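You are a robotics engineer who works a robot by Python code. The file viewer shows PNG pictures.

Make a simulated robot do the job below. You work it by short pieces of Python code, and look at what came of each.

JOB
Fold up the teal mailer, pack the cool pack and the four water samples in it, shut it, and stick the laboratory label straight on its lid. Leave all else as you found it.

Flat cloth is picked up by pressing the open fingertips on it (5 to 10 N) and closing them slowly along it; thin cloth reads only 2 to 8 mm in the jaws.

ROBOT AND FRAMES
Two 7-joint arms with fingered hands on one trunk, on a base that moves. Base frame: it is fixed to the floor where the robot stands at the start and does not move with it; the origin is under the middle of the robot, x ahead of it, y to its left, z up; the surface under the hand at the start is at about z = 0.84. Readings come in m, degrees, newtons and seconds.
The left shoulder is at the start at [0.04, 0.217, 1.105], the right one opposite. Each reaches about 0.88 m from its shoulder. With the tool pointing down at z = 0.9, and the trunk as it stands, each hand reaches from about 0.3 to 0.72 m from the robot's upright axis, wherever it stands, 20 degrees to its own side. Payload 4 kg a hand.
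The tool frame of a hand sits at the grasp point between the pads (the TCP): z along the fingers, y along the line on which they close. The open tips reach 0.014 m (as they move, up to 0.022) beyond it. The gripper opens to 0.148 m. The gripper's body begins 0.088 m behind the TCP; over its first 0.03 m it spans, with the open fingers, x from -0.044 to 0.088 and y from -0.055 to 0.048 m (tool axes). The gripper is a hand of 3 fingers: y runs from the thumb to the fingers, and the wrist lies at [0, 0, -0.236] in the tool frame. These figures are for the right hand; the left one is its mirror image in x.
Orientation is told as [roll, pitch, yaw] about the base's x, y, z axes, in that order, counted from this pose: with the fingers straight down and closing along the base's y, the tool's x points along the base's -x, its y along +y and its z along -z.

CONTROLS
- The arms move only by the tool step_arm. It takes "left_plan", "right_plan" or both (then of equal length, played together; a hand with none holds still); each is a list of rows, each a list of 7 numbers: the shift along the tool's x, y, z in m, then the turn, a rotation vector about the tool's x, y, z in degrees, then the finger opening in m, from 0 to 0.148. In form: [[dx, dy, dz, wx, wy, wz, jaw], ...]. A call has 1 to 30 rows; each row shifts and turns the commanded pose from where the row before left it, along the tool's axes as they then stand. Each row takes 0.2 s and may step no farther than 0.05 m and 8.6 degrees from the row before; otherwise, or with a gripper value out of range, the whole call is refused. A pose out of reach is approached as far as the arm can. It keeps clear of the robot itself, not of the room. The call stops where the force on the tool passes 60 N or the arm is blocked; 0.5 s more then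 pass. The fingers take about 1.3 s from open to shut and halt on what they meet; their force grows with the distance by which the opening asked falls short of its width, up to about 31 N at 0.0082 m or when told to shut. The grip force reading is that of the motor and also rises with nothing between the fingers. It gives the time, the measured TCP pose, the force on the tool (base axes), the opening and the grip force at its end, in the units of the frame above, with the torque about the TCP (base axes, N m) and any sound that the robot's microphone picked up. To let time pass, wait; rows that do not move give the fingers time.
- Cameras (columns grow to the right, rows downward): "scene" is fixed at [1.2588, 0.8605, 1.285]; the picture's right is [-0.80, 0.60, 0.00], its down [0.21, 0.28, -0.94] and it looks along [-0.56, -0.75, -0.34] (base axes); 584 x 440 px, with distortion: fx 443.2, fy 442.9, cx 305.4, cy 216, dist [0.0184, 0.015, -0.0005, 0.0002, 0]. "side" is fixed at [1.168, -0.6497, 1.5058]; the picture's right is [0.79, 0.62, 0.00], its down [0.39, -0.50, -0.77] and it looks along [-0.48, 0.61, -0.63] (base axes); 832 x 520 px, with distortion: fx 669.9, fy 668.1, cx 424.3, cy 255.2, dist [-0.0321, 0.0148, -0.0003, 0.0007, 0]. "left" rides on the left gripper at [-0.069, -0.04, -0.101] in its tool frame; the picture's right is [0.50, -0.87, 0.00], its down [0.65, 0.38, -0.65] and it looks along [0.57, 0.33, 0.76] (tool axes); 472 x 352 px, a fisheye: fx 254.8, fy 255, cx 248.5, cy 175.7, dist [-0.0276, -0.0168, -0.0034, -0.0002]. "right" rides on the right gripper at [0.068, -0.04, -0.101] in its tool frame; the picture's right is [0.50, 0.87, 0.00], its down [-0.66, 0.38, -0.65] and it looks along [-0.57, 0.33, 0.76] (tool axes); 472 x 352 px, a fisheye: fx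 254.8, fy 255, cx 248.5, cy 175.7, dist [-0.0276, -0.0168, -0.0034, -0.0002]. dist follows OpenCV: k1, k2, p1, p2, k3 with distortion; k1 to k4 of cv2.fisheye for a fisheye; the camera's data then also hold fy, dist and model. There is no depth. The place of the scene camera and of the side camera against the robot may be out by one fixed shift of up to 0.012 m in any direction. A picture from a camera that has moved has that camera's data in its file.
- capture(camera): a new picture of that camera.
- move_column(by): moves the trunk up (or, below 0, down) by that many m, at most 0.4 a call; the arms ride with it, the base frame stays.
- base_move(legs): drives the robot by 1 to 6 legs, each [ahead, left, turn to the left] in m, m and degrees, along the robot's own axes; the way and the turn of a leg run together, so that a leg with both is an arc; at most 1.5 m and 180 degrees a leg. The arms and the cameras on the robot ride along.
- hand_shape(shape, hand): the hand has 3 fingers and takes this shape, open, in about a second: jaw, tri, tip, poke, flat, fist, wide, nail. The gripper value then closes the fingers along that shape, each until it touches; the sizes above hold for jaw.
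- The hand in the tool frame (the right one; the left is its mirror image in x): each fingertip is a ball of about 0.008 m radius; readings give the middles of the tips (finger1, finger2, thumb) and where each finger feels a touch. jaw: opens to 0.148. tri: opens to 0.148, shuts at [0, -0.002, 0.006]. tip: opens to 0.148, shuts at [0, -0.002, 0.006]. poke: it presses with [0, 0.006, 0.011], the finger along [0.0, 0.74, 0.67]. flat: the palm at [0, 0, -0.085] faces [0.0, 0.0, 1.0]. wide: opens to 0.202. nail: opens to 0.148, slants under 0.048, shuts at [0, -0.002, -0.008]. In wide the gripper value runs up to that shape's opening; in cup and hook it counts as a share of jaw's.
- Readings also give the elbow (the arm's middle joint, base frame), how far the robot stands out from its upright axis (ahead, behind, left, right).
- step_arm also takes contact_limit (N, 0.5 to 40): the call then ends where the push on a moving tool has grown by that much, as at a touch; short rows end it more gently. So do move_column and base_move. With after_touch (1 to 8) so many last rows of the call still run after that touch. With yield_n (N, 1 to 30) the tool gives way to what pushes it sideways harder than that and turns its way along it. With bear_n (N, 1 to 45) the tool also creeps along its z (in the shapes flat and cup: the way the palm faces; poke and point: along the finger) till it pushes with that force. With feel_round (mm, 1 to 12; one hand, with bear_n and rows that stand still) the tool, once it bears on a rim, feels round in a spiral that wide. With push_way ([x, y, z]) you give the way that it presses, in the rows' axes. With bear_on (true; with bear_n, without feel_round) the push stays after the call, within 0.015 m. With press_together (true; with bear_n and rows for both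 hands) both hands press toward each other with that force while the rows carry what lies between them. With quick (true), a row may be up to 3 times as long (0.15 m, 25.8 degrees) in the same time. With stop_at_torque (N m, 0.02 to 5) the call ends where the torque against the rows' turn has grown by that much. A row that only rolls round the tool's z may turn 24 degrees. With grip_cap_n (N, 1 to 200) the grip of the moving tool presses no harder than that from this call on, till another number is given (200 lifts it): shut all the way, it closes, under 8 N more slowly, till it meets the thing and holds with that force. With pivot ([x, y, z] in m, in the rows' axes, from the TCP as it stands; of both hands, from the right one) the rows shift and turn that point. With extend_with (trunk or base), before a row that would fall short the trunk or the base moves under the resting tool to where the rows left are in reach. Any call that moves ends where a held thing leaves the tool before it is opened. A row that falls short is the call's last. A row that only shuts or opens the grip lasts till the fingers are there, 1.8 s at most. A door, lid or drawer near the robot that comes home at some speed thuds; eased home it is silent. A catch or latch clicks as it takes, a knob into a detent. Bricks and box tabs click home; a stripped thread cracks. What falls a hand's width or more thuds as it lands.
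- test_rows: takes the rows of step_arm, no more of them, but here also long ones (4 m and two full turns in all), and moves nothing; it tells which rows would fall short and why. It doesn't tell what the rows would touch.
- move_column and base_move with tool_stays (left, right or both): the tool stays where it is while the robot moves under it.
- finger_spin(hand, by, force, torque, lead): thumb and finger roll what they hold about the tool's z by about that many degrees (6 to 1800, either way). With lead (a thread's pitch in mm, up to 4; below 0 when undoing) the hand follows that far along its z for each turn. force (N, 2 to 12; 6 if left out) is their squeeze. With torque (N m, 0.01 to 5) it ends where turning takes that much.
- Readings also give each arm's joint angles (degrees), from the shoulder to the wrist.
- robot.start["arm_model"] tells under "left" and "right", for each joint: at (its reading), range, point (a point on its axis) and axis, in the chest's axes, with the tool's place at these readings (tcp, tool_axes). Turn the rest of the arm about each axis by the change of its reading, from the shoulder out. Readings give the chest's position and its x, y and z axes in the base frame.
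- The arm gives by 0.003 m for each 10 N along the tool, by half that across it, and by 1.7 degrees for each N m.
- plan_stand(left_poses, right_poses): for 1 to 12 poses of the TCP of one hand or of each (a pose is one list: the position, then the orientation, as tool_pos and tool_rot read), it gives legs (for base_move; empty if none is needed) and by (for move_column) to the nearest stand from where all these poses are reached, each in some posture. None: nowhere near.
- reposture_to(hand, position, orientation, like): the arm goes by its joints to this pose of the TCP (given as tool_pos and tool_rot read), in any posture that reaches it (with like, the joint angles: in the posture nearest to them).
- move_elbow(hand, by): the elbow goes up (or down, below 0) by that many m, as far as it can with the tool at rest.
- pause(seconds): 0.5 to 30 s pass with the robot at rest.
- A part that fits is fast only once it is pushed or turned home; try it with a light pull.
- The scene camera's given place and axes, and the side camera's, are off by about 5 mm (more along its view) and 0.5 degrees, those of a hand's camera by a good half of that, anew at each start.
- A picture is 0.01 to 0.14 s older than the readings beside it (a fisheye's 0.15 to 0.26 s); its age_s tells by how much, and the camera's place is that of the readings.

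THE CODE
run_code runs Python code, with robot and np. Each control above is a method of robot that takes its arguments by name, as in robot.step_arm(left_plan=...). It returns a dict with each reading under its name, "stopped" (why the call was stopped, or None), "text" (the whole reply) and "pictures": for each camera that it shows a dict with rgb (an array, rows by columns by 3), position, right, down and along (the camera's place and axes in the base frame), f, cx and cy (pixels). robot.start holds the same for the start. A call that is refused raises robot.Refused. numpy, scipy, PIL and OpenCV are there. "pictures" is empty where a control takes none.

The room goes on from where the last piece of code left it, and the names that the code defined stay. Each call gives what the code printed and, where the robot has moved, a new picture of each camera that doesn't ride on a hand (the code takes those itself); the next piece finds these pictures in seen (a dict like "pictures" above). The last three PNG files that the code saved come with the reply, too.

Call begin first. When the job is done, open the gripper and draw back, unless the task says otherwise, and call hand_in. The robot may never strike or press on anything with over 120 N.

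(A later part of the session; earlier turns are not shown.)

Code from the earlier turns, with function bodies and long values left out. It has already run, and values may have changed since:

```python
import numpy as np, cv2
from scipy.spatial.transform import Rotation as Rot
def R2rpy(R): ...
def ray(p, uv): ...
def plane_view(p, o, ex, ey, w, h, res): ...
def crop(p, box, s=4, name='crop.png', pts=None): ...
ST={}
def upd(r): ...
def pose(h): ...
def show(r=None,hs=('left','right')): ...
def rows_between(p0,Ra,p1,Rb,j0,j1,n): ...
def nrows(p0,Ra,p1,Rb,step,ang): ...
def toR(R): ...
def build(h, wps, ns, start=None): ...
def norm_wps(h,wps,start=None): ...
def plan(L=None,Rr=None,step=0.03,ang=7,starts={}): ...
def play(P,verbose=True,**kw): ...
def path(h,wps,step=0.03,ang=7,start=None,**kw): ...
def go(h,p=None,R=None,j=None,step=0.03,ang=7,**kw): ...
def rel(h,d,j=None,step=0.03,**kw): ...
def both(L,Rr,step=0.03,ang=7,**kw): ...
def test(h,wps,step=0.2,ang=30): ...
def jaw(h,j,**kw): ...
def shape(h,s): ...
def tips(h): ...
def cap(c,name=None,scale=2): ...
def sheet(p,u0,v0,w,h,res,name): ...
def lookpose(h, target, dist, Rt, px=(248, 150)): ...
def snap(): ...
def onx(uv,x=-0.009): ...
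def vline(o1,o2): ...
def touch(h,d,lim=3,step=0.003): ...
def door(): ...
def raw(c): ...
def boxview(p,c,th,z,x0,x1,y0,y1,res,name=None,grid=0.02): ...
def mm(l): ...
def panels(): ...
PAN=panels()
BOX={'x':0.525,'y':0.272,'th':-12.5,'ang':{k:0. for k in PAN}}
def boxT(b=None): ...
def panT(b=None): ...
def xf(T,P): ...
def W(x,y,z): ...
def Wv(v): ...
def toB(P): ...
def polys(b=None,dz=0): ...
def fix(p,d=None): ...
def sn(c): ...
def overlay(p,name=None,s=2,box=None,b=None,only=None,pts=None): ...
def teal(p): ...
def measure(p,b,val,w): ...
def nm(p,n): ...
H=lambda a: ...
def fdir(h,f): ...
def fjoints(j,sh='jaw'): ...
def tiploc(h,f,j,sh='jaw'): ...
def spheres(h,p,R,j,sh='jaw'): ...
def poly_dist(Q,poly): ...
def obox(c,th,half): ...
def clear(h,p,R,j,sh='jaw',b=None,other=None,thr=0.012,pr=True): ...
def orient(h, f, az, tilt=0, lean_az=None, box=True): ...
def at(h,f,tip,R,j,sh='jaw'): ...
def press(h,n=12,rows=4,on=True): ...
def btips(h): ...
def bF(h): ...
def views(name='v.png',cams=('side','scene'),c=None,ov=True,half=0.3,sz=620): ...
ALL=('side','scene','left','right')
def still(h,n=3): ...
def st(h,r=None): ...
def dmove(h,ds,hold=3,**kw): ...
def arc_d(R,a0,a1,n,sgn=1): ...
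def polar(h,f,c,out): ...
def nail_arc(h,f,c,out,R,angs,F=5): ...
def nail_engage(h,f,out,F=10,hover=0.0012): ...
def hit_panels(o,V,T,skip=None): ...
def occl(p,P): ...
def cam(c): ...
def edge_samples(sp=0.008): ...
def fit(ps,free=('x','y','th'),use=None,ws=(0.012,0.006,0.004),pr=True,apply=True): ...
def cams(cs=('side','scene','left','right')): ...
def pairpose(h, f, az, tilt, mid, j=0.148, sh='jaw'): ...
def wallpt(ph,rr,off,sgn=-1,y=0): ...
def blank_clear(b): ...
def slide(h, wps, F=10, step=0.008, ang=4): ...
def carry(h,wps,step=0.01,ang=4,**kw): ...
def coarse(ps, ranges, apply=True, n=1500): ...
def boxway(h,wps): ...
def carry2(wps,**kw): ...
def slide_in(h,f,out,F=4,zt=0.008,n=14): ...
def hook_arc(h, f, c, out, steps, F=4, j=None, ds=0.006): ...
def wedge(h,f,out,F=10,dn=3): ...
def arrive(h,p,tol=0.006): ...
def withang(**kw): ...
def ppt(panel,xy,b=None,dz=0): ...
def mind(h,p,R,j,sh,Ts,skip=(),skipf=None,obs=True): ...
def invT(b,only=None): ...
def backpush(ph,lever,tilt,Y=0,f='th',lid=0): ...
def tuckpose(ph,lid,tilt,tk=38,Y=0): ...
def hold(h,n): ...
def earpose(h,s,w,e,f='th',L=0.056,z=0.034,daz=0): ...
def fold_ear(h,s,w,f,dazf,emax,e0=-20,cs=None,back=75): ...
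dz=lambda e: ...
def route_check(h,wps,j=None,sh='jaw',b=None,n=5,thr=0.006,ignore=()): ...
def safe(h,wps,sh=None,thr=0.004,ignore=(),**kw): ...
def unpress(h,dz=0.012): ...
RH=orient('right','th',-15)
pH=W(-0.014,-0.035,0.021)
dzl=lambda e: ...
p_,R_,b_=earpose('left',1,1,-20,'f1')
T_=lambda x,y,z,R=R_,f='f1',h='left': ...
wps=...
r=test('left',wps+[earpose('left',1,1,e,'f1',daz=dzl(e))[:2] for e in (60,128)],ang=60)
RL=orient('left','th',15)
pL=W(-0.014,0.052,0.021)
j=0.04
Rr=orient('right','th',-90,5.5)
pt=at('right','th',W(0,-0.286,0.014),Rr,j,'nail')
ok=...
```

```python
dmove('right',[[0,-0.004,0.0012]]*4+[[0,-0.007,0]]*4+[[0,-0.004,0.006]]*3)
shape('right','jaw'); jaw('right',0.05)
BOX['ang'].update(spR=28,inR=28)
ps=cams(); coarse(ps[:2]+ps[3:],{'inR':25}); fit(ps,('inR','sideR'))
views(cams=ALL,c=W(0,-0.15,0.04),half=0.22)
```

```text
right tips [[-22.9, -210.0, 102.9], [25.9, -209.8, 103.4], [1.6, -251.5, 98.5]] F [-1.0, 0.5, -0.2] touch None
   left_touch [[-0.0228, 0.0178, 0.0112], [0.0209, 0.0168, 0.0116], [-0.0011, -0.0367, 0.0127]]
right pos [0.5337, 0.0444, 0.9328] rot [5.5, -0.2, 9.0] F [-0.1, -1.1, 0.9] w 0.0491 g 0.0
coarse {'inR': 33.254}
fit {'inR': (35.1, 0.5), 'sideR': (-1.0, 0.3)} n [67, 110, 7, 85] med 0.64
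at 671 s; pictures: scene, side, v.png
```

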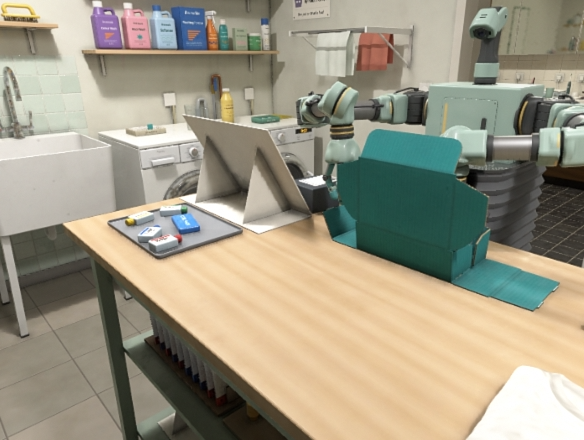

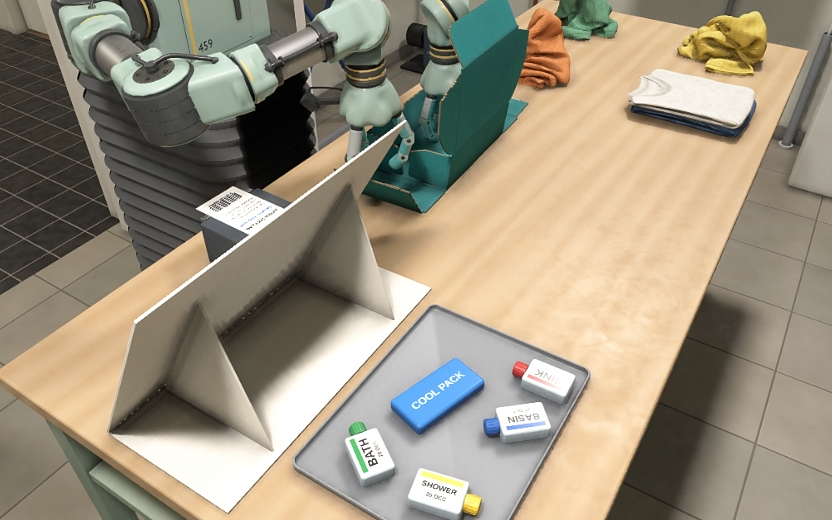

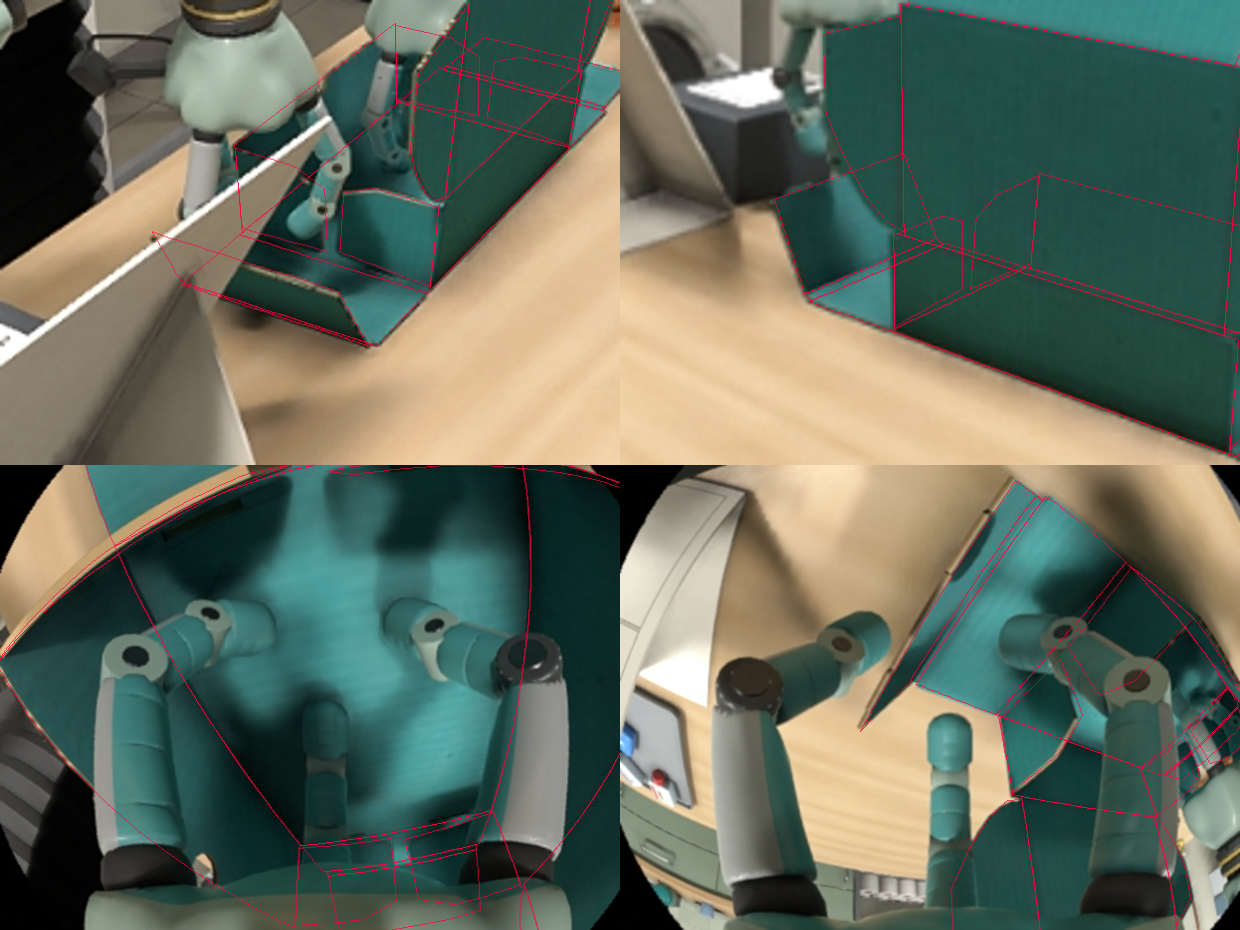

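```python
def sideang(s,o,rel):
    n='L' if s>0 else 'R'; return withang(**{'side'+n:o,'sp'+n:rel/2,'in'+n:rel/2})
def sidepinch(h,s,o,rel,tilt,X=-0.005):
    b=sideang(s,o,rel); R=orient(h,'th',s*90,tilt); return ppt('inL' if s>0 else 'inR',(X,s*0.256),b)-R@[0,0,0.006],R,b
def raise_side(h,s,rel0):
    seq=[(0,rel0,20),(10,rel0-2,15),(25,rel0-6,8),(42,52,0),(60,46,-5),(72,43,-8),(82,41,-9)]
    for q in seq:
        p_,R_,b_=sidepinch(h,s,*q); print(q,end=''); o=clear(h,p_,R_,0.003,b=b_)
        if o['other'][0]<0.008: raise RuntimeError('too near the other hand')
    p_,R_,b_=sidepinch(h,s,*seq[0])
    safe(h,[(p_-R_@[0,0,0.045],R_,0.04),(p_,)],thr=0.001,step=0.015)
    r=jaw(h,0.0,grip_cap_n=12); st(h,r)
    for q in seq[1:]:
        r=path(h,[sidepinch(h,s,*q)[:2]],step=0.008,ang=3,verbose=False); st(h,r)
        if np.linalg.norm(ST[h+'_contact_force'])>12: raise RuntimeError('force')
    BOX['ang'].update(sideang(s,*q[:2])['ang']); views('a.png',cams=ALL,c=W(0,s*0.13,0.06),half=0.22)
    r=path(h,[sidepinch(h,s,*q)[:2] for q in [(65,48,-5),(52,56,-5)]],step=0.008,ang=3,verbose=False); st(h,r)
    jaw(h,0.05); p,R=pose(h); go(h,p+[0,0,0.04])
    BOX['ang'].update(sideang(s,50,60)['ang'])
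raise_side('right',-1,63)
ps=cams(); coarse([ps[0],ps[1],ps[3]],{'sideR':15,'inR':20}); fit(ps,('inR','sideR'))
views(cams=ALL,c=W(0,-0.13,0.06),half=0.22)
```

```text
(0, 63, 20)  clear inR:-7(f1d)
(10, 61, 15)  clear inR:-7(f2d)
(25, 57, 8)  clear inR:-7(f2d)
(42, 52, 0)  clear inR:-7(f2d)
(60, 46, -5)  clear inR:-7(f1d)
(72, 43, -8)  clear inR:-7(f1d)
(82, 41, -9)  clear inR:-9(f1m) other:30(palm/wrist)
  route inR:5(f1d)
   left_touch [[-0.0226, 0.0181, 0.0125], [0.0206, 0.0168, 0.0117], [-0.0009, -0.0342, 0.0129]]
   right_touch [None, None, [0.0006, -0.0059, 0.0046]]
right pos [0.5283, 0.0388, 0.8982] rot [20.0, 0.1, 9.0] F [-0.7, 0.2, 0.3] w 0.0011 g 12.0
right tips [[-11.0, -221.7, 53.6], [2.1, -221.6, 54.6], [-5.0, -237.2, 49.5]] F [-0.7, 0.3, 0.3] touch [None, None, [-5.4, -231.6, 52.5]]
right tips [[-10.2, -215.2, 67.9], [-0.0, -215.3, 69.1], [-5.5, -228.5, 63.9]] F [0.4, 1.6, -0.7] touch [None, None, [-5.8, -223.9, 66.8]]
right tips [[-10.1, -197.4, 90.4], [0.1, -197.3, 91.4], [-5.2, -211.1, 88.1]] F [-0.5, 1.3, -2.1] touch [None, None, [-5.8, -207.5, 88.7]]
right tips [[-10.3, -172.3, 109.9], [-0.1, -172.2, 111.0], [-5.5, -186.3, 109.6]] F [0.7, -0.2, -3.2] touch [None, None, [-6.1, -181.3, 109.8]]
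right tips [[-9.4, -142.2, 122.1], [0.8, -141.8, 123.3], [-4.4, -155.2, 122.5]] F [-1.4, -0.9, -2.1] touch [None, None, [-4.3, -151.5, 121.4]]
right tips [[-8.8, -119.3, 125.9], [2.4, -119.5, 125.9], [-4.3, -133.2, 126.4]] F [1.6, -1.7, -2.5] touch [None, None, [-4.8, -130.1, 125.8]]
right tips [[-9.1, -99.6, 126.3], [2.0, -99.6, 125.3], [-4.6, -113.6, 129.2]] F [0.9, -1.7, 1.3] touch [[-24.4, -96.6, 140.8], [16.7, -97.9, 140.5], [-5.0, -110.1, 126.3]]
right tips [[-7.1, -147.1, 115.3], [4.0, -147.1, 114.2], [-2.6, -161.3, 117.1]] F [0.7, -1.0, 0.5] touch [None, None, [-2.3, -156.0, 114.1]]
   left_touch [[-0.0228, 0.0183, 0.0121], [0.0205, 0.0172, 0.0124], [-0.0012, -0.0354, 0.0131]]
right pos [0.516, 0.1135, 0.9595] rot [-5.2, 0.1, 9.1] F [0.1, 0.1, 0.4] w 0.05 g 0.2
   left_touch [[-0.0241, 0.0179, 0.0117], [0.0211, 0.017, 0.0128], [-0.001, -0.0352, 0.0134]]
right pos [0.5143, 0.1126, 0.9993] rot [-5.2, 0.0, 9.1] F [-0.1, 1.4, 0.5] w 0.0501 g 0.0
coarse {'sideR': 43.104, 'inR': 31.315}
fit {'inR': (30.9, 0.6), 'sideR': (43.9, 0.2)} n [65, 106, 5, 104] med 0.74
at 686 s; pictures: scene, side, a.png, v.png
```

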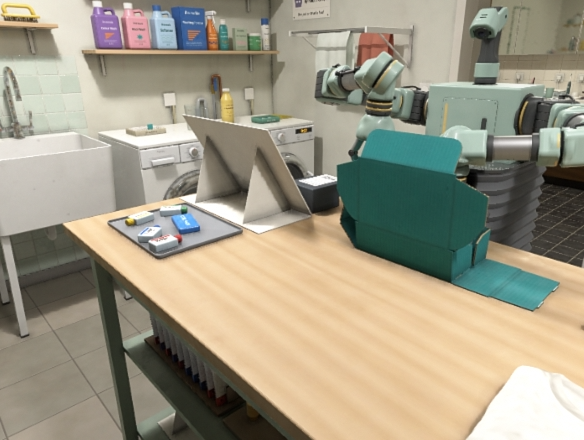

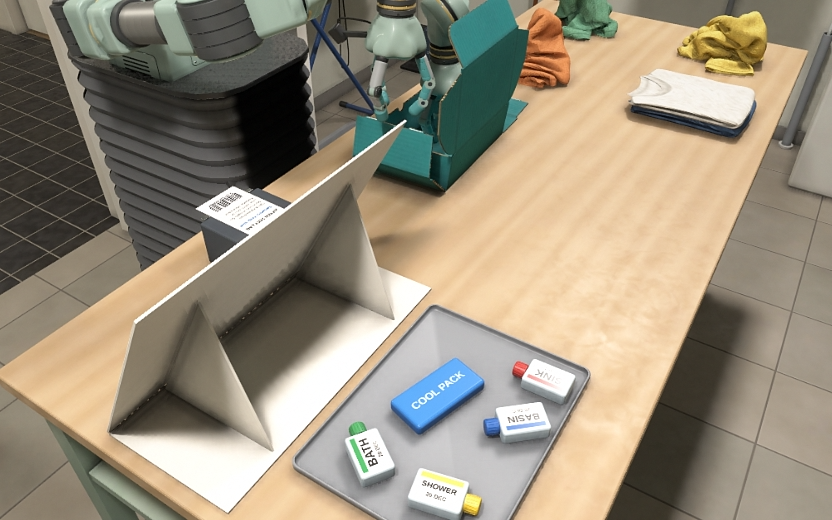

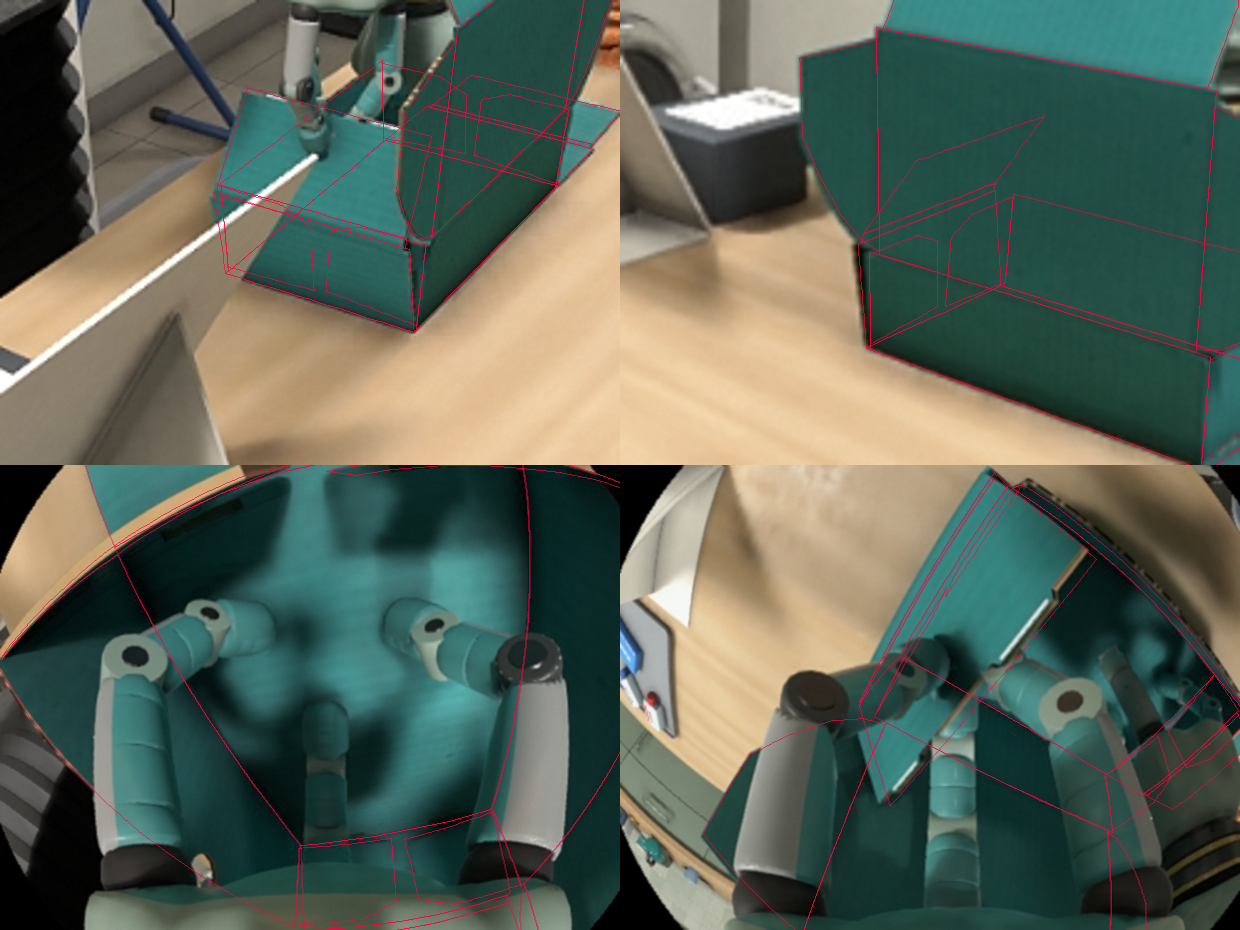

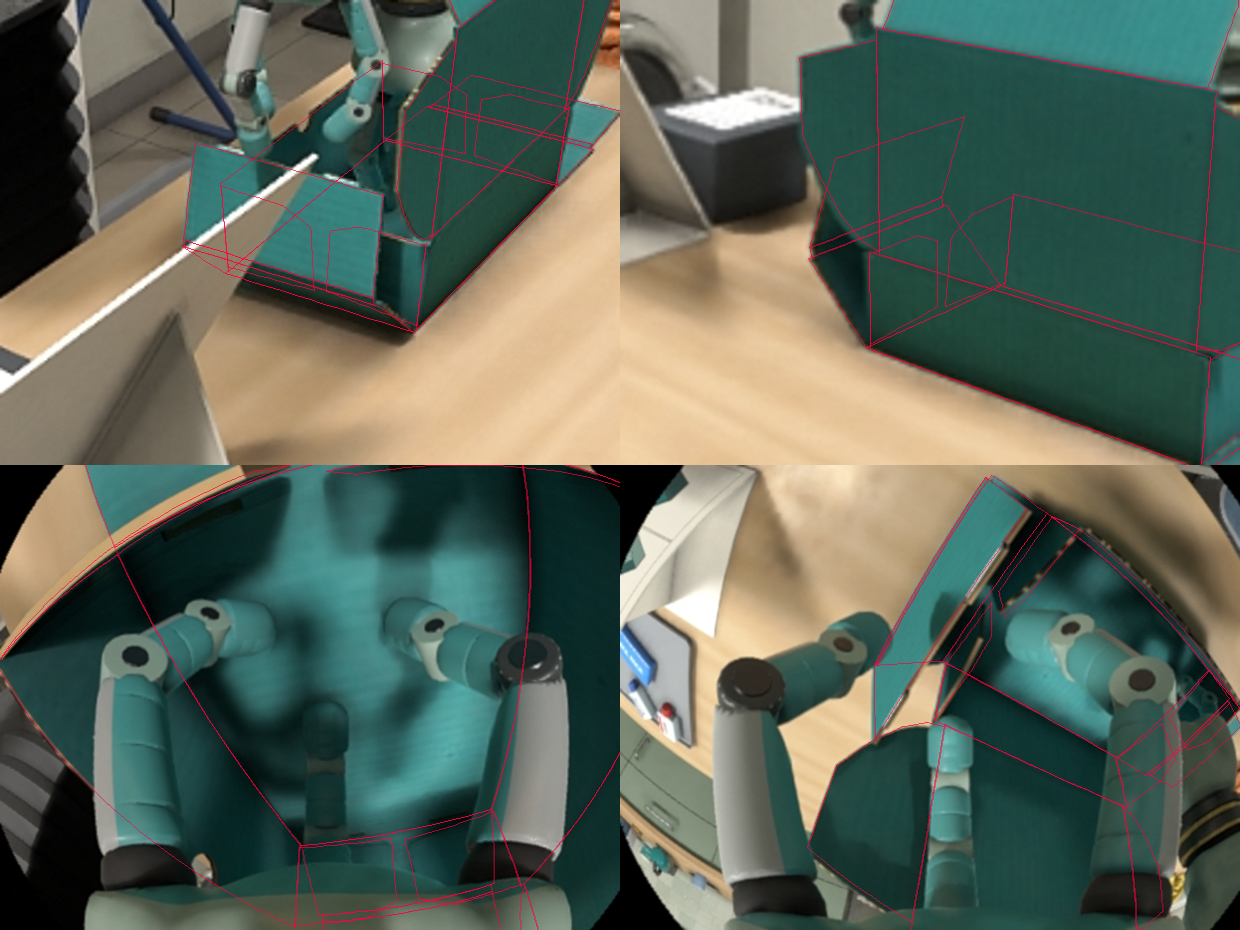

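```python
def roll_seq(h,s,o0,rel0,X=-0.003):
    n='L' if s>0 else 'R'; ks=('side'+n,'sp'+n,'in'+n); out=[]
    # phase 1: thumb shaft pushes the outer wall up
    for o,zt,tilt,j in [(o0-12,0.034,28,0.148),(o0,0.036,28,0.148),(58,0.044,33,0.148),(70,0.050,38,0.148),(80,0.053,42,0.148),(89,0.054,45,0.148)]:
        b=sideang(s,o,rel0); R=orient(h,'th',s*90,tilt); T=[invT(b,ks)]
        for Y in np.arange(0.24,0.12,-0.0005):
            p=at(h,'th',W(X,s*Y,zt),R,j)
            if mind(h,p,R,j,'jaw',T,obs=False)[0]<-0.001: break
        out.append((p,R,j,b,(o,rel0)))
    # phase 2: thumb stays on the outer wall, the two fingers carry the inner flap round
    for rel,lev,zt in [(rel0-12,0.052,0.054),(rel0+10,0.052,0.054),(90,0.05,0.054),(105,0.05,0.053),(120,0.05,0.05),(135,0.05,0.045),(150,0.048,0.039),(162,0.046,0.034),(172,0.045,0.032)]:
        b=sideang(s,89.5,rel); t=np.array([X,s*0.1325,zt]); q=toB(ppt('in'+n,(X,s*(0.204+lev)),b,-0.0085))[0]
        d=q-t; tilt=np.degrees(np.arctan2(d[2],abs(d[1]))); r=np.hypot(d[1],d[2])/1.5; j=max(0,2*(r-0.008)); R=orient(h,'th',s*90,tilt)
        out.append((at(h,'th',W(*t),R,j),R,j,b,(89.5,rel,round(tilt),round(j,3))))
    return out
SQ=roll_seq('right',-1,44,61)
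for p_,R_,j_,b_,tag in SQ: print(tag,np.round(toB(p_)[0],3),end=''); clear('right',p_,R_,j_,b=b_,thr=0.012)
test('right',[q[:3] for q in SQ],ang=60)
```

```text
(32, 61) [-0.003 -0.123  0.078]  clear front:9(f1d) lid:8(f2d) sideR:-1(thd) spR:-1(thd) inR:-1(thd)
(44, 61) [-0.003 -0.17   0.08 ]  clear inR:-7(f1m) dustR:8(f2d)
(58, 61) [-0.003 -0.174  0.094]  clear inR:-7(f2d) dustR:9(f2d)
(70, 61) [-0.003 -0.154  0.105]  clear lid:11(f2d) inR:-1(f2d) dustR:11(f2d)
(80, 61) [-0.003 -0.085  0.112]  clear lid:11(f2d) feR:12(thd) sideR:-1(thd) spR:7(thd)
(89, 61) [-0.003 -0.08   0.116]  clear lid:12(f2d) feR:4(thd) beR:7(thd) sideR:-1(thd) spR:10(thd)
(89.5, 49, 57, np.float64(0.093)) [-0.003 -0.108  0.103]  clear feR:3(thd) beR:7(thd) sideR:-2(thd) inR:-2(f1d)
(89.5, 71, 42, np.float64(0.089)) [-0.003 -0.097  0.093]  clear feR:3(thd) beR:7(thd) sideR:-2(thd) inR:-2(f1d)
(89.5, 90, 29, np.float64(0.08)) [-0.003 -0.093  0.083]  clear feR:3(thd) beR:7(thd) sideR:-2(thd) spR:11(thd) inR:-2(f1d) other:50(f1d/f2p)
(89.5, 105, 19, np.float64(0.075)) [-0.003 -0.092  0.073]  clear feR:3(thd) beR:7(thd) sideR:-2(thd) spR:10(thd) inR:-2(f1d) other:43(f1d/f2p)
(89.5, 120, 10, np.float64(0.068)) [-0.003 -0.092  0.063]  clear feR:3(thd) beR:6(thd) sideR:-2(thd) spR:10(thm) inR:-2(f1d) other:43(f1d/f2p)
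(89.5, 135, 4, np.float64(0.059)) [-0.003 -0.095  0.053]  clear feR:3(thd) beR:6(thd) sideR:-2(thd) spR:11(thm) inR:-2(f2d) other:46(f1m/f2p)
(89.5, 150, 1, np.float64(0.046)) [-0.003 -0.101  0.046]  clear feR:3(thd) beR:6(thd) sideR:-2(thd) inR:-2(f1d) other:50(wrist/wrist)
(89.5, 162, 2, np.float64(0.035)) [-0.003 -0.107  0.041]  clear feR:3(thd) beR:6(thd) sideR:-2(thd) inR:-2(f1d)
(89.5, 172, 1, np.float64(0.025)) [-0.003 -0.113  0.038]  clear feR:3(thd) beR:6(thd) sideR:-2(thd) inR:-3(f2d)
right test: every row is in reach
right fingertips at the last pose, as now bent (base frame): [[0.482, 0.165, 0.872], [0.538, 0.175, 0.872], [0.518, 0.121, 0.872]]
at 686 s; pictures: scene, side
```

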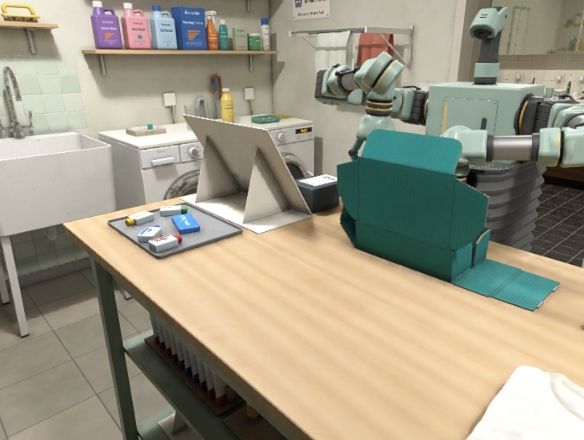

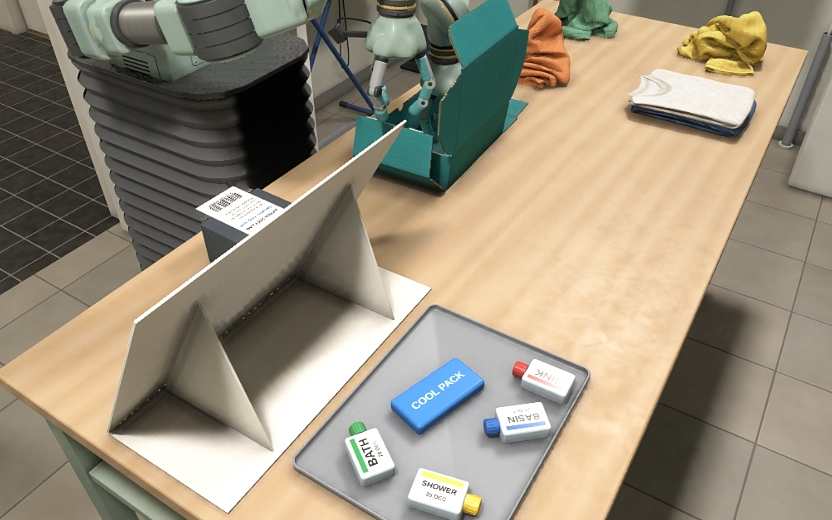

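```python
def roll_seq(h,s,o0,rel0,X=-0.002):
    n='L' if s>0 else 'R'; ks=('side'+n,'sp'+n,'in'+n); out=[]
    for o,zt,tilt,j in [(o0,0.038,27,0.14),(58,0.045,33,0.14),(70,0.050,39,0.14),(80,0.053,43,0.135),(88.5,0.054,46,0.13)]:
        b=sideang(s,o,rel0); R=orient(h,'th',s*90,tilt); T=invT(b,ks)
        for Y in np.arange(0.24,0.12,-0.0005):
            p=at(h,'th',W(X,s*Y,zt),R,j); P,r,nn=spheres(h,p,R,j); m=np.char.startswith(nn,'th')
            if min((poly_dist(xf(T[k],P[m]),PAN[k][3])-r[m]).min() for k in ks)<-0.001: break
        out.append((p,R,j,b,(o,rel0)))
    for rel,lev,zt in [(rel0-3,0.052,0.054),(rel0+14,0.052,0.054),(90,0.05,0.054),(105,0.05,0.053),(120,0.05,0.05),(135,0.05,0.045),(150,0.048,0.039),(162,0.046,0.034),(172,0.045,0.032)]:
        b=sideang(s,89.5,rel); t=np.array([X,s*0.1335,zt]); q=toB(ppt('in'+n,(X,s*(0.204+lev)),b,-0.0085))[0]
        d=q-t; tilt=np.degrees(np.arctan2(d[2],abs(d[1]))); r=np.hypot(d[1],d[2])/1.5; j=max(0,2*(r-0.008)); R=orient(h,'th',s*90,tilt)
        out.append((at(h,'th',W(*t),R,j),R,float(j),b,(89.5,rel,round(tilt),round(float(j),3))))
    return out
SQ=roll_seq('right',-1,44,61)
for p_,R_,j_,b_,tag in SQ[:7]: print(tag,np.round(toB(p_)[0],3),end=''); clear('right',p_,R_,j_,b=b_,thr=0.012)
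p_,R_,j_=SQ[0][:3]; pa=p_+Wv([0,-0.012,0])
jaw('right',0.14)
safe('right',[(pa+Wv([0,-0.005,0.085]),R_,j_),(pa,)],step=0.02)
views(cams=ALL,c=W(0,-0.13,0.06),half=0.22)
```

```text
(44, 61) [-0.002 -0.112  0.079]  clear front:11(f1d) lid:10(f2d) sideR:-1(thd) spR:-1(thd) inR:-1(thm)
(58, 61) [-0.002 -0.099  0.093]  clear lid:12(f2d) sideR:-1(thm) spR:-1(thm) inR:1(thm)
(70, 61) [-0.002 -0.094  0.104]  clear sideR:-1(thd) spR:4(thm) inR:8(thm)
(80, 61) [-0.002 -0.091  0.109]  clear sideR:-1(thd) spR:9(thd) inR:9(f1d)
(88.5, 61) [-0.002 -0.088  0.111]  clear feR:4(thd) beR:7(thd) sideR:-1(thd) spR:11(thd) inR:6(f1d)
(89.5, 58, 50, 0.092) [-0.002 -0.103  0.099]  clear feR:4(thd) beR:7(thd) sideR:-1(thd) inR:-2(f1d)
(89.5, 75, 38, 0.088) [-0.002 -0.096  0.091]  clear feR:4(thd) beR:7(thd) sideR:-1(thd) inR:-2(f1d)
   left_touch [[-0.0224, 0.0179, 0.0122], [0.021, 0.0176, 0.0123], [-0.0009, -0.0356, 0.0137]]
right pos [0.5143, 0.1126, 0.9988] rot [-5.2, 0.1, 9.1] F [-0.5, 0.0, -0.6] w 0.1408 g 0.1
  route front:11(f1d) back:15(f2d) lid:10(f2d) sideR:5(thd) spR:4(thd) inR:4(thd) dustR:15(f2m)
Traceback (most recent call last):
  File "code72", line 19, in <module>
    safe('right',[(pa+Wv([0,-0.005,0.085]),R_,j_),(pa,)],step=0.02)
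    ~~~~^^^^^^^^^^^^^^^^^^^^^^^^^^^^^^^^^^^^^^^^^^^^^^^^^^^^^^^^^^^
  File "code66", line 4, in safe
    route_check(h,wps,sh=sh or ST[h+'_shape'],thr=thr,ignore=ignore); r=path(h,wps,verbose=False,**kw)
    ~~~~~~~~~~~^^^^^^^^^^^^^^^^^^^^^^^^^^^^^^^^^^^^^^^^^^^^^^^^^^^^^
  File "code64", line 13, in route_check
    if bad: raise RuntimeError('route too tight: %s'%bad)
            ^^^^^^^^^^^^^^^^^^^^^^^^^^^^^^^^^^^^^^^^^^^^^
RuntimeError: route too tight: ['spR', 'inR']
at 687 s; pictures: scene, side
```

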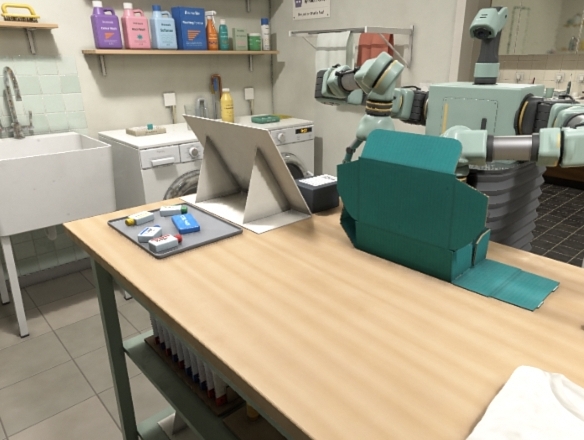

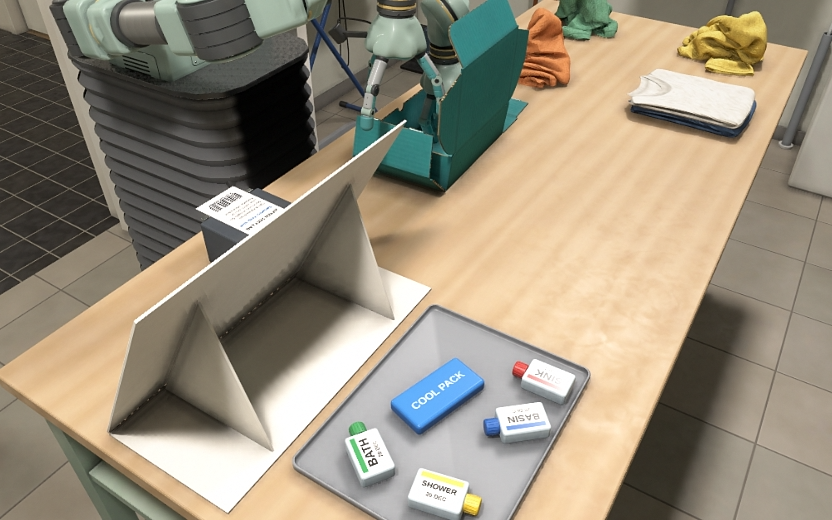

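```python
safe('right',[(pa+Wv([0,-0.008,0.085]),R_,j_),(pa+Wv([0,-0.005,0.02]),),(pa,)],step=0.02,thr=0.002)
def run_seq(h,SQ,lim=18,**kw):
    for p_,R_,j_,b_,tag in SQ:
        P=plan(*(([(p_,R_,j_)],None) if h=='left' else (None,[(p_,R_,j_)])),0.005,2.5); P[h]+=[[0,0,0,0,0,0,j_]]*2
        r=play(P,verbose=False,**kw); print(tag,'w',ST[h+'_gripper_width'],'g',ST[h+'_gripper_force'],end=' '); st(h,r); BOX['ang'].update(b_['ang'])
        if r['stopped'] or np.linalg.norm(ST[h+'_contact_force'])>lim: print('halt'); return False
    return True
ok=run_seq('right',SQ[:5],grip_cap_n=20)
fit(cams(),('sideR','inR','back'))
views(cams=ALL,c=W(0,-0.13,0.06),half=0.22)
```

```text
route front:11(f1d) back:15(f2d) lid:10(f2d) sideR:7(thd) spR:7(thd) inR:7(thd) dustR:14(f2m)
(44, 61) w 0.1412 g 0.0 right tips [[-70.1, -76.4, 92.0], [64.6, -76.8, 92.8], [-2.7, -180.7, 39.6]] F [-0.3, -0.7, 0.2] touch None
(58, 61) w 0.1409 g 0.0 right tips [[-69.5, -64.0, 108.7], [65.2, -64.2, 109.9], [-1.7, -162.4, 46.5]] F [0.2, -0.6, 0.3] touch [None, None, [-2.1, -167.2, 70.1]]
(70, 61) w 0.141 g 0.1 right tips [[-70.7, -60.4, 122.4], [64.0, -59.8, 123.6], [-2.8, -151.1, 47.9]] F [0.4, -0.6, -0.7] touch [None, None, [-2.6, -145.7, 52.0]]
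(80, 61) w 0.1366 g 0.0 right tips [[-68.2, -59.6, 132.3], [65.4, -59.2, 131.8], [-2.5, -147.6, 50.3]] F [-0.0, -0.8, -0.6] touch [None, None, [-1.8, -141.9, 52.1]]
(88.5, 61) w 0.1255 g 0.1 right tips [[-58.1, -57.2, 130.4], [58.1, -58.4, 130.0], [-0.3, -132.0, 53.1]] F [0.8, -2.1, 1.2] touch [None, None, [-0.0, -125.6, 53.7]]
fit {'sideR': (84.9, 0.6), 'inR': (14.2, 7.9), 'back': (86.1, 0.1)} n [67, 106, 6, 47] med 0.68
at 696 s; pictures: scene, side, v.png
```

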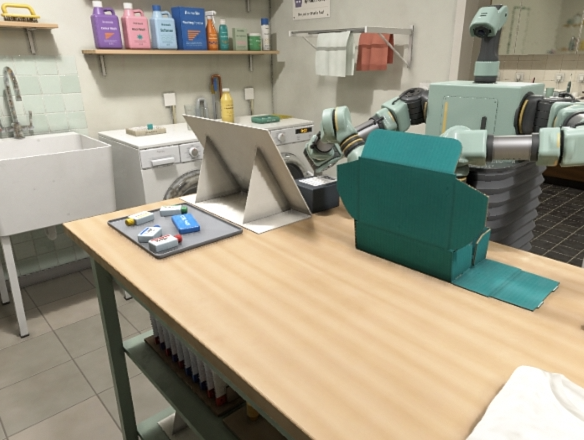

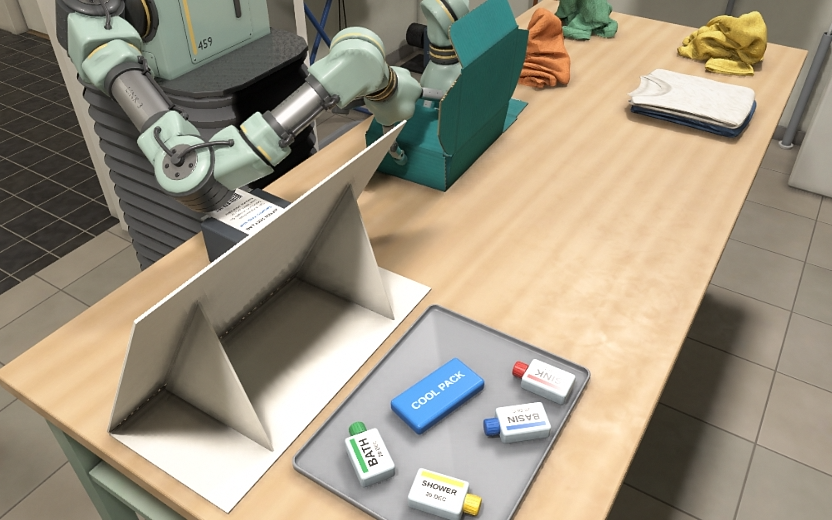

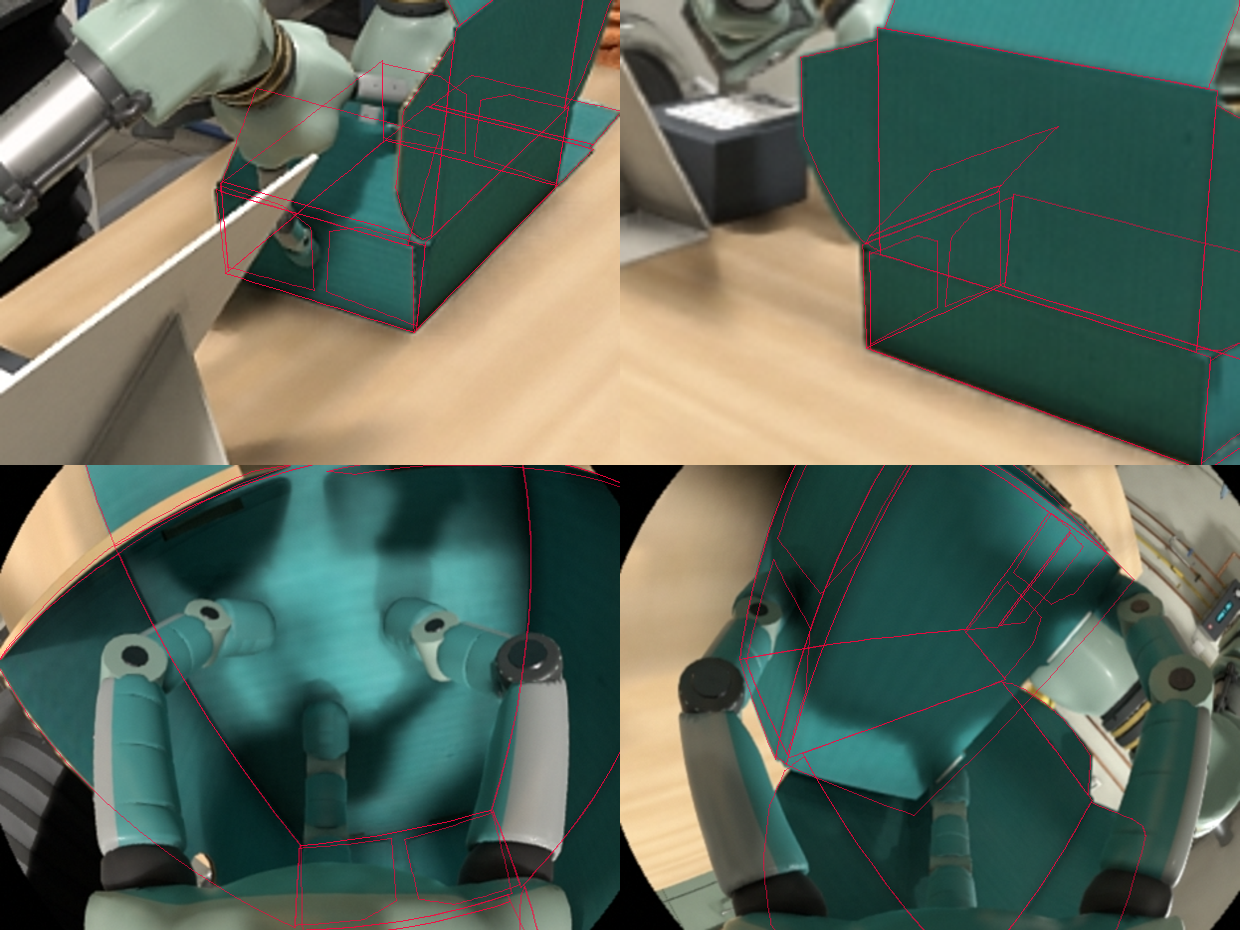

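```python
print(ST['right_elbow'],ST['right_joint angles'])
r=upd(robot.move_elbow(hand='right',by=0.1)); print(r['stopped'],ST['right_elbow']); st('right',r)
def onplaneB(p,uv,axis,val):
    Ti=np.linalg.inv(boxT()); o=xf(Ti,p['position'])[0]; v=ray(p,uv)@Ti[:3,:3].T; t=(val-o[axis])/v[:,axis]; return o+v*t[:,None]
p=cam('right'); s_=352/465
print(onplaneB(p,[((920-620)*s_,(798-465)*s_)],0,0.073))
print(toB(polys()['inR']))
overlay(p,'a.png',2.5,only=[]); crop(cam('side'),(150,100,470,260),3.5,'b.png')
```

```text
[0.4148, -0.2086, 0.9857] [65.2, 22.0, -49.8, 96.1, -119.2, 95.6, 123.3]
None [0.4244, -0.244, 1.0805]
right tips [[-62.7, -56.3, 132.8], [63.5, -58.5, 132.1], [-0.3, -132.7, 54.9]] F [-0.5, -1.5, 0.1] touch [None, None, [-0.1, -125.5, 54.2]]
[[ 0.073  -0.0734  0.1287]]
[[-0.076  -0.127   0.081 ]
 [ 0.076  -0.127   0.081 ]
 [ 0.073  -0.0824  0.135 ]
 [-0.073  -0.0824  0.135 ]]
at 698 s; pictures: scene, side, a.png, b.png
```

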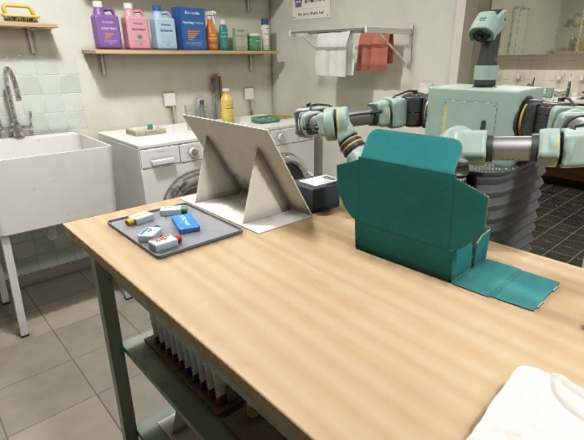

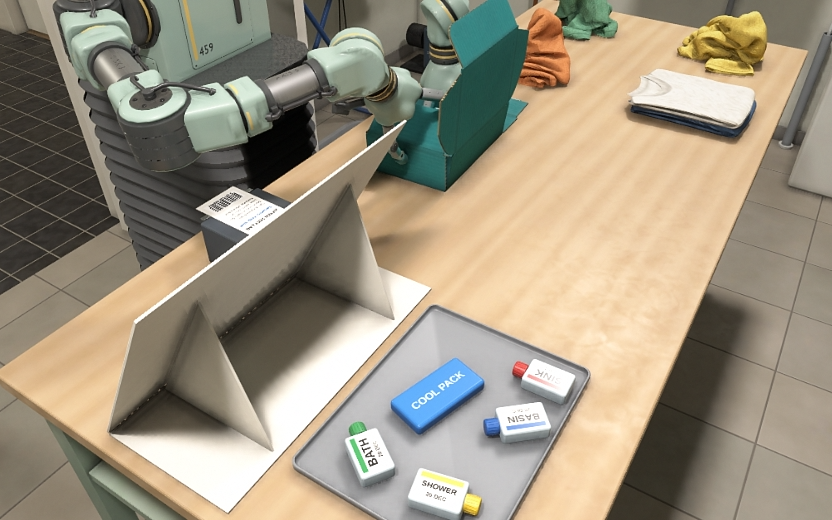

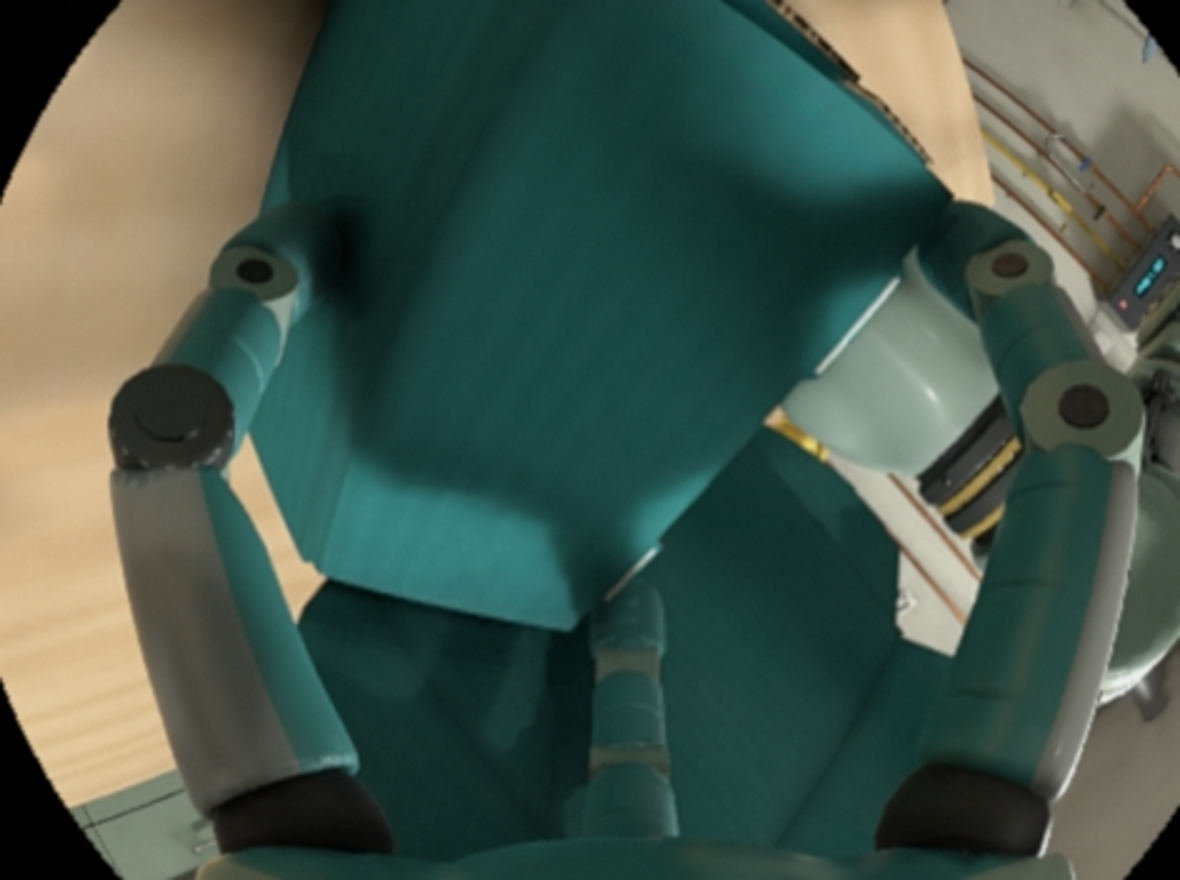

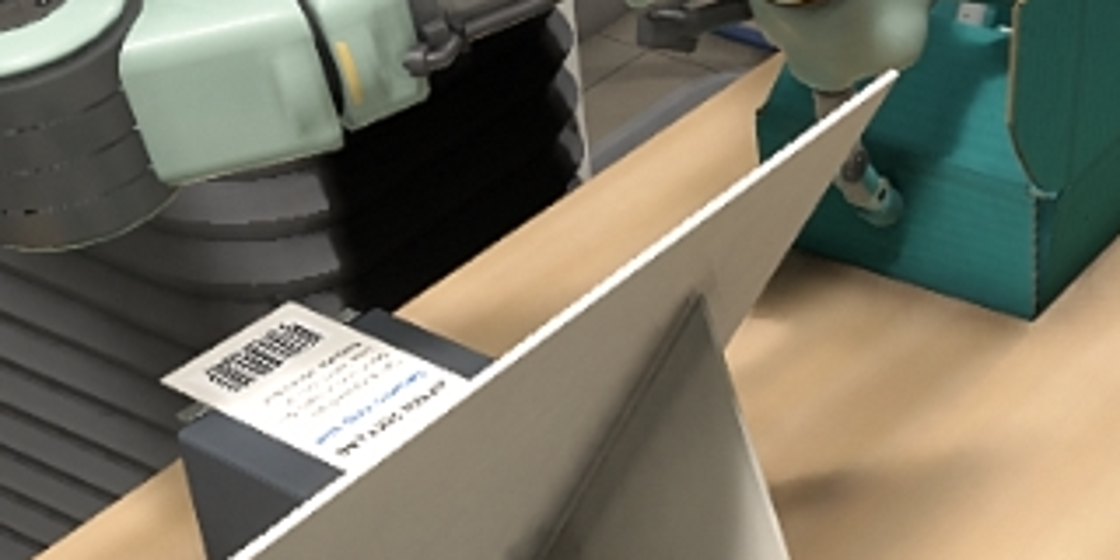

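```python
def elbow_guard():
    e=np.array(ST['right_elbow'])
    if e[2]<1.035 and e[0]>0.3:
        r=upd(robot.move_elbow(hand='right',by=0.08)); print('   right elbow raised',e,'->',ST['right_elbow'])
    e=np.array(ST['left_elbow'])
    if e[2]<1.04 and e[0]>0.2:
        r=upd(robot.move_elbow(hand='left',by=0.08)); print('   left elbow raised',e,'->',ST['left_elbow'],door())
def run_seq(h,SQ,lim=18,**kw):
    for p_,R_,j_,b_,tag in SQ:
        P=plan(*(([(p_,R_,j_)],None) if h=='left' else (None,[(p_,R_,j_)])),0.005,2.5); P[h]+=[[0,0,0,0,0,0,j_]]*2
        r=play(P,verbose=False,**kw); print(tag,'w',ST[h+'_gripper_width'],'g',ST[h+'_gripper_force'],end=' '); st(h,r); BOX['ang'].update(b_['ang']); elbow_guard()
        if r['stopped'] or np.linalg.norm(ST[h+'_contact_force'])>lim: print('halt'); return False
    return True
def straddle(h,s,tilt,j,zt=0.054,Y=0.1328,X=-0.002,o=88,rel=50):
    R=orient(h,'th',s*90,tilt); return (at(h,'th',W(X,s*Y,zt),R,j),R,j,sideang(s,o,rel),(tilt,j))
S2=[straddle('right',-1,47,0.144),straddle('right',-1,53,0.144),straddle('right',-1,60,0.144),straddle('right',-1,61,0.12),straddle('right',-1,59,0.095)]
for q in S2: clear('right',*q[:3],b=q[3],thr=0.015)
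ok=run_seq('right',S2)
views(cams=ALL,c=W(0,-0.13,0.06),half=0.22)
```

```text
clear lid:12(f2d) feR:3(thd) beR:6(thd) sideR:-3(thd) spR:10(thd) inR:13(f1d)
  clear lid:12(f2d) feR:3(thd) beR:6(thd) sideR:-3(thd) spR:10(thd) inR:14(f1d)
  clear lid:13(f2d) feR:3(thd) beR:6(thd) sideR:-3(thd) spR:11(thd)
  clear feR:3(thd) beR:6(thd) sideR:-3(thd) spR:12(thd) inR:9(f1d)
  clear feR:3(thd) beR:6(thd) sideR:-3(thd) spR:12(thd) inR:0(f1d)
(47, 0.144) w 0.1447 g 0.1 right tips [[-73.4, -51.1, 142.2], [66.2, -51.2, 141.0], [-3.9, -135.8, 53.7]] F [0.5, -1.6, -0.7] touch [None, None, [-4.4, -128.4, 53.5]]
(53, 0.144) w 0.1436 g 0.0 right tips [[-71.7, -61.1, 151.5], [67.9, -61.1, 150.3], [-2.4, -132.4, 55.2]] F [0.1, -0.8, 0.0] touch [None, None, [-2.1, -127.0, 54.8]]
(60, 0.144) w 0.144 g 0.1 right tips [[-71.9, -72.0, 157.8], [67.7, -71.6, 157.2], [-2.1, -131.2, 54.1]] F [-0.4, -0.6, 0.3] touch [None, None, [-2.6, -124.8, 53.8]]
(61, 0.12) w 0.1214 g 0.1 right tips [[-55.7, -83.9, 138.7], [52.8, -83.7, 139.6], [-1.1, -131.7, 53.9]] F [0.1, -1.4, 0.1] touch [None, None, [-0.8, -125.2, 53.0]]
   right elbow raised [ 0.4023 -0.2827  1.0264] -> [0.4059, -0.2888, 1.1028]
(59, 0.095) w 0.0941 g 0.1 STOP: stopped in row 5 (right hand): the held thing left the tool; the commanded pose is now the measured one
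right tips [[-49.7, -90.0, 127.1], [46.8, -90.2, 126.4], [-1.0, -134.5, 54.5]] F [-0.1, -1.5, 0.7] touch [None, None, [-0.8, -127.2, 55.8]]
halt
at 708 s; pictures: scene, side, v.png
```

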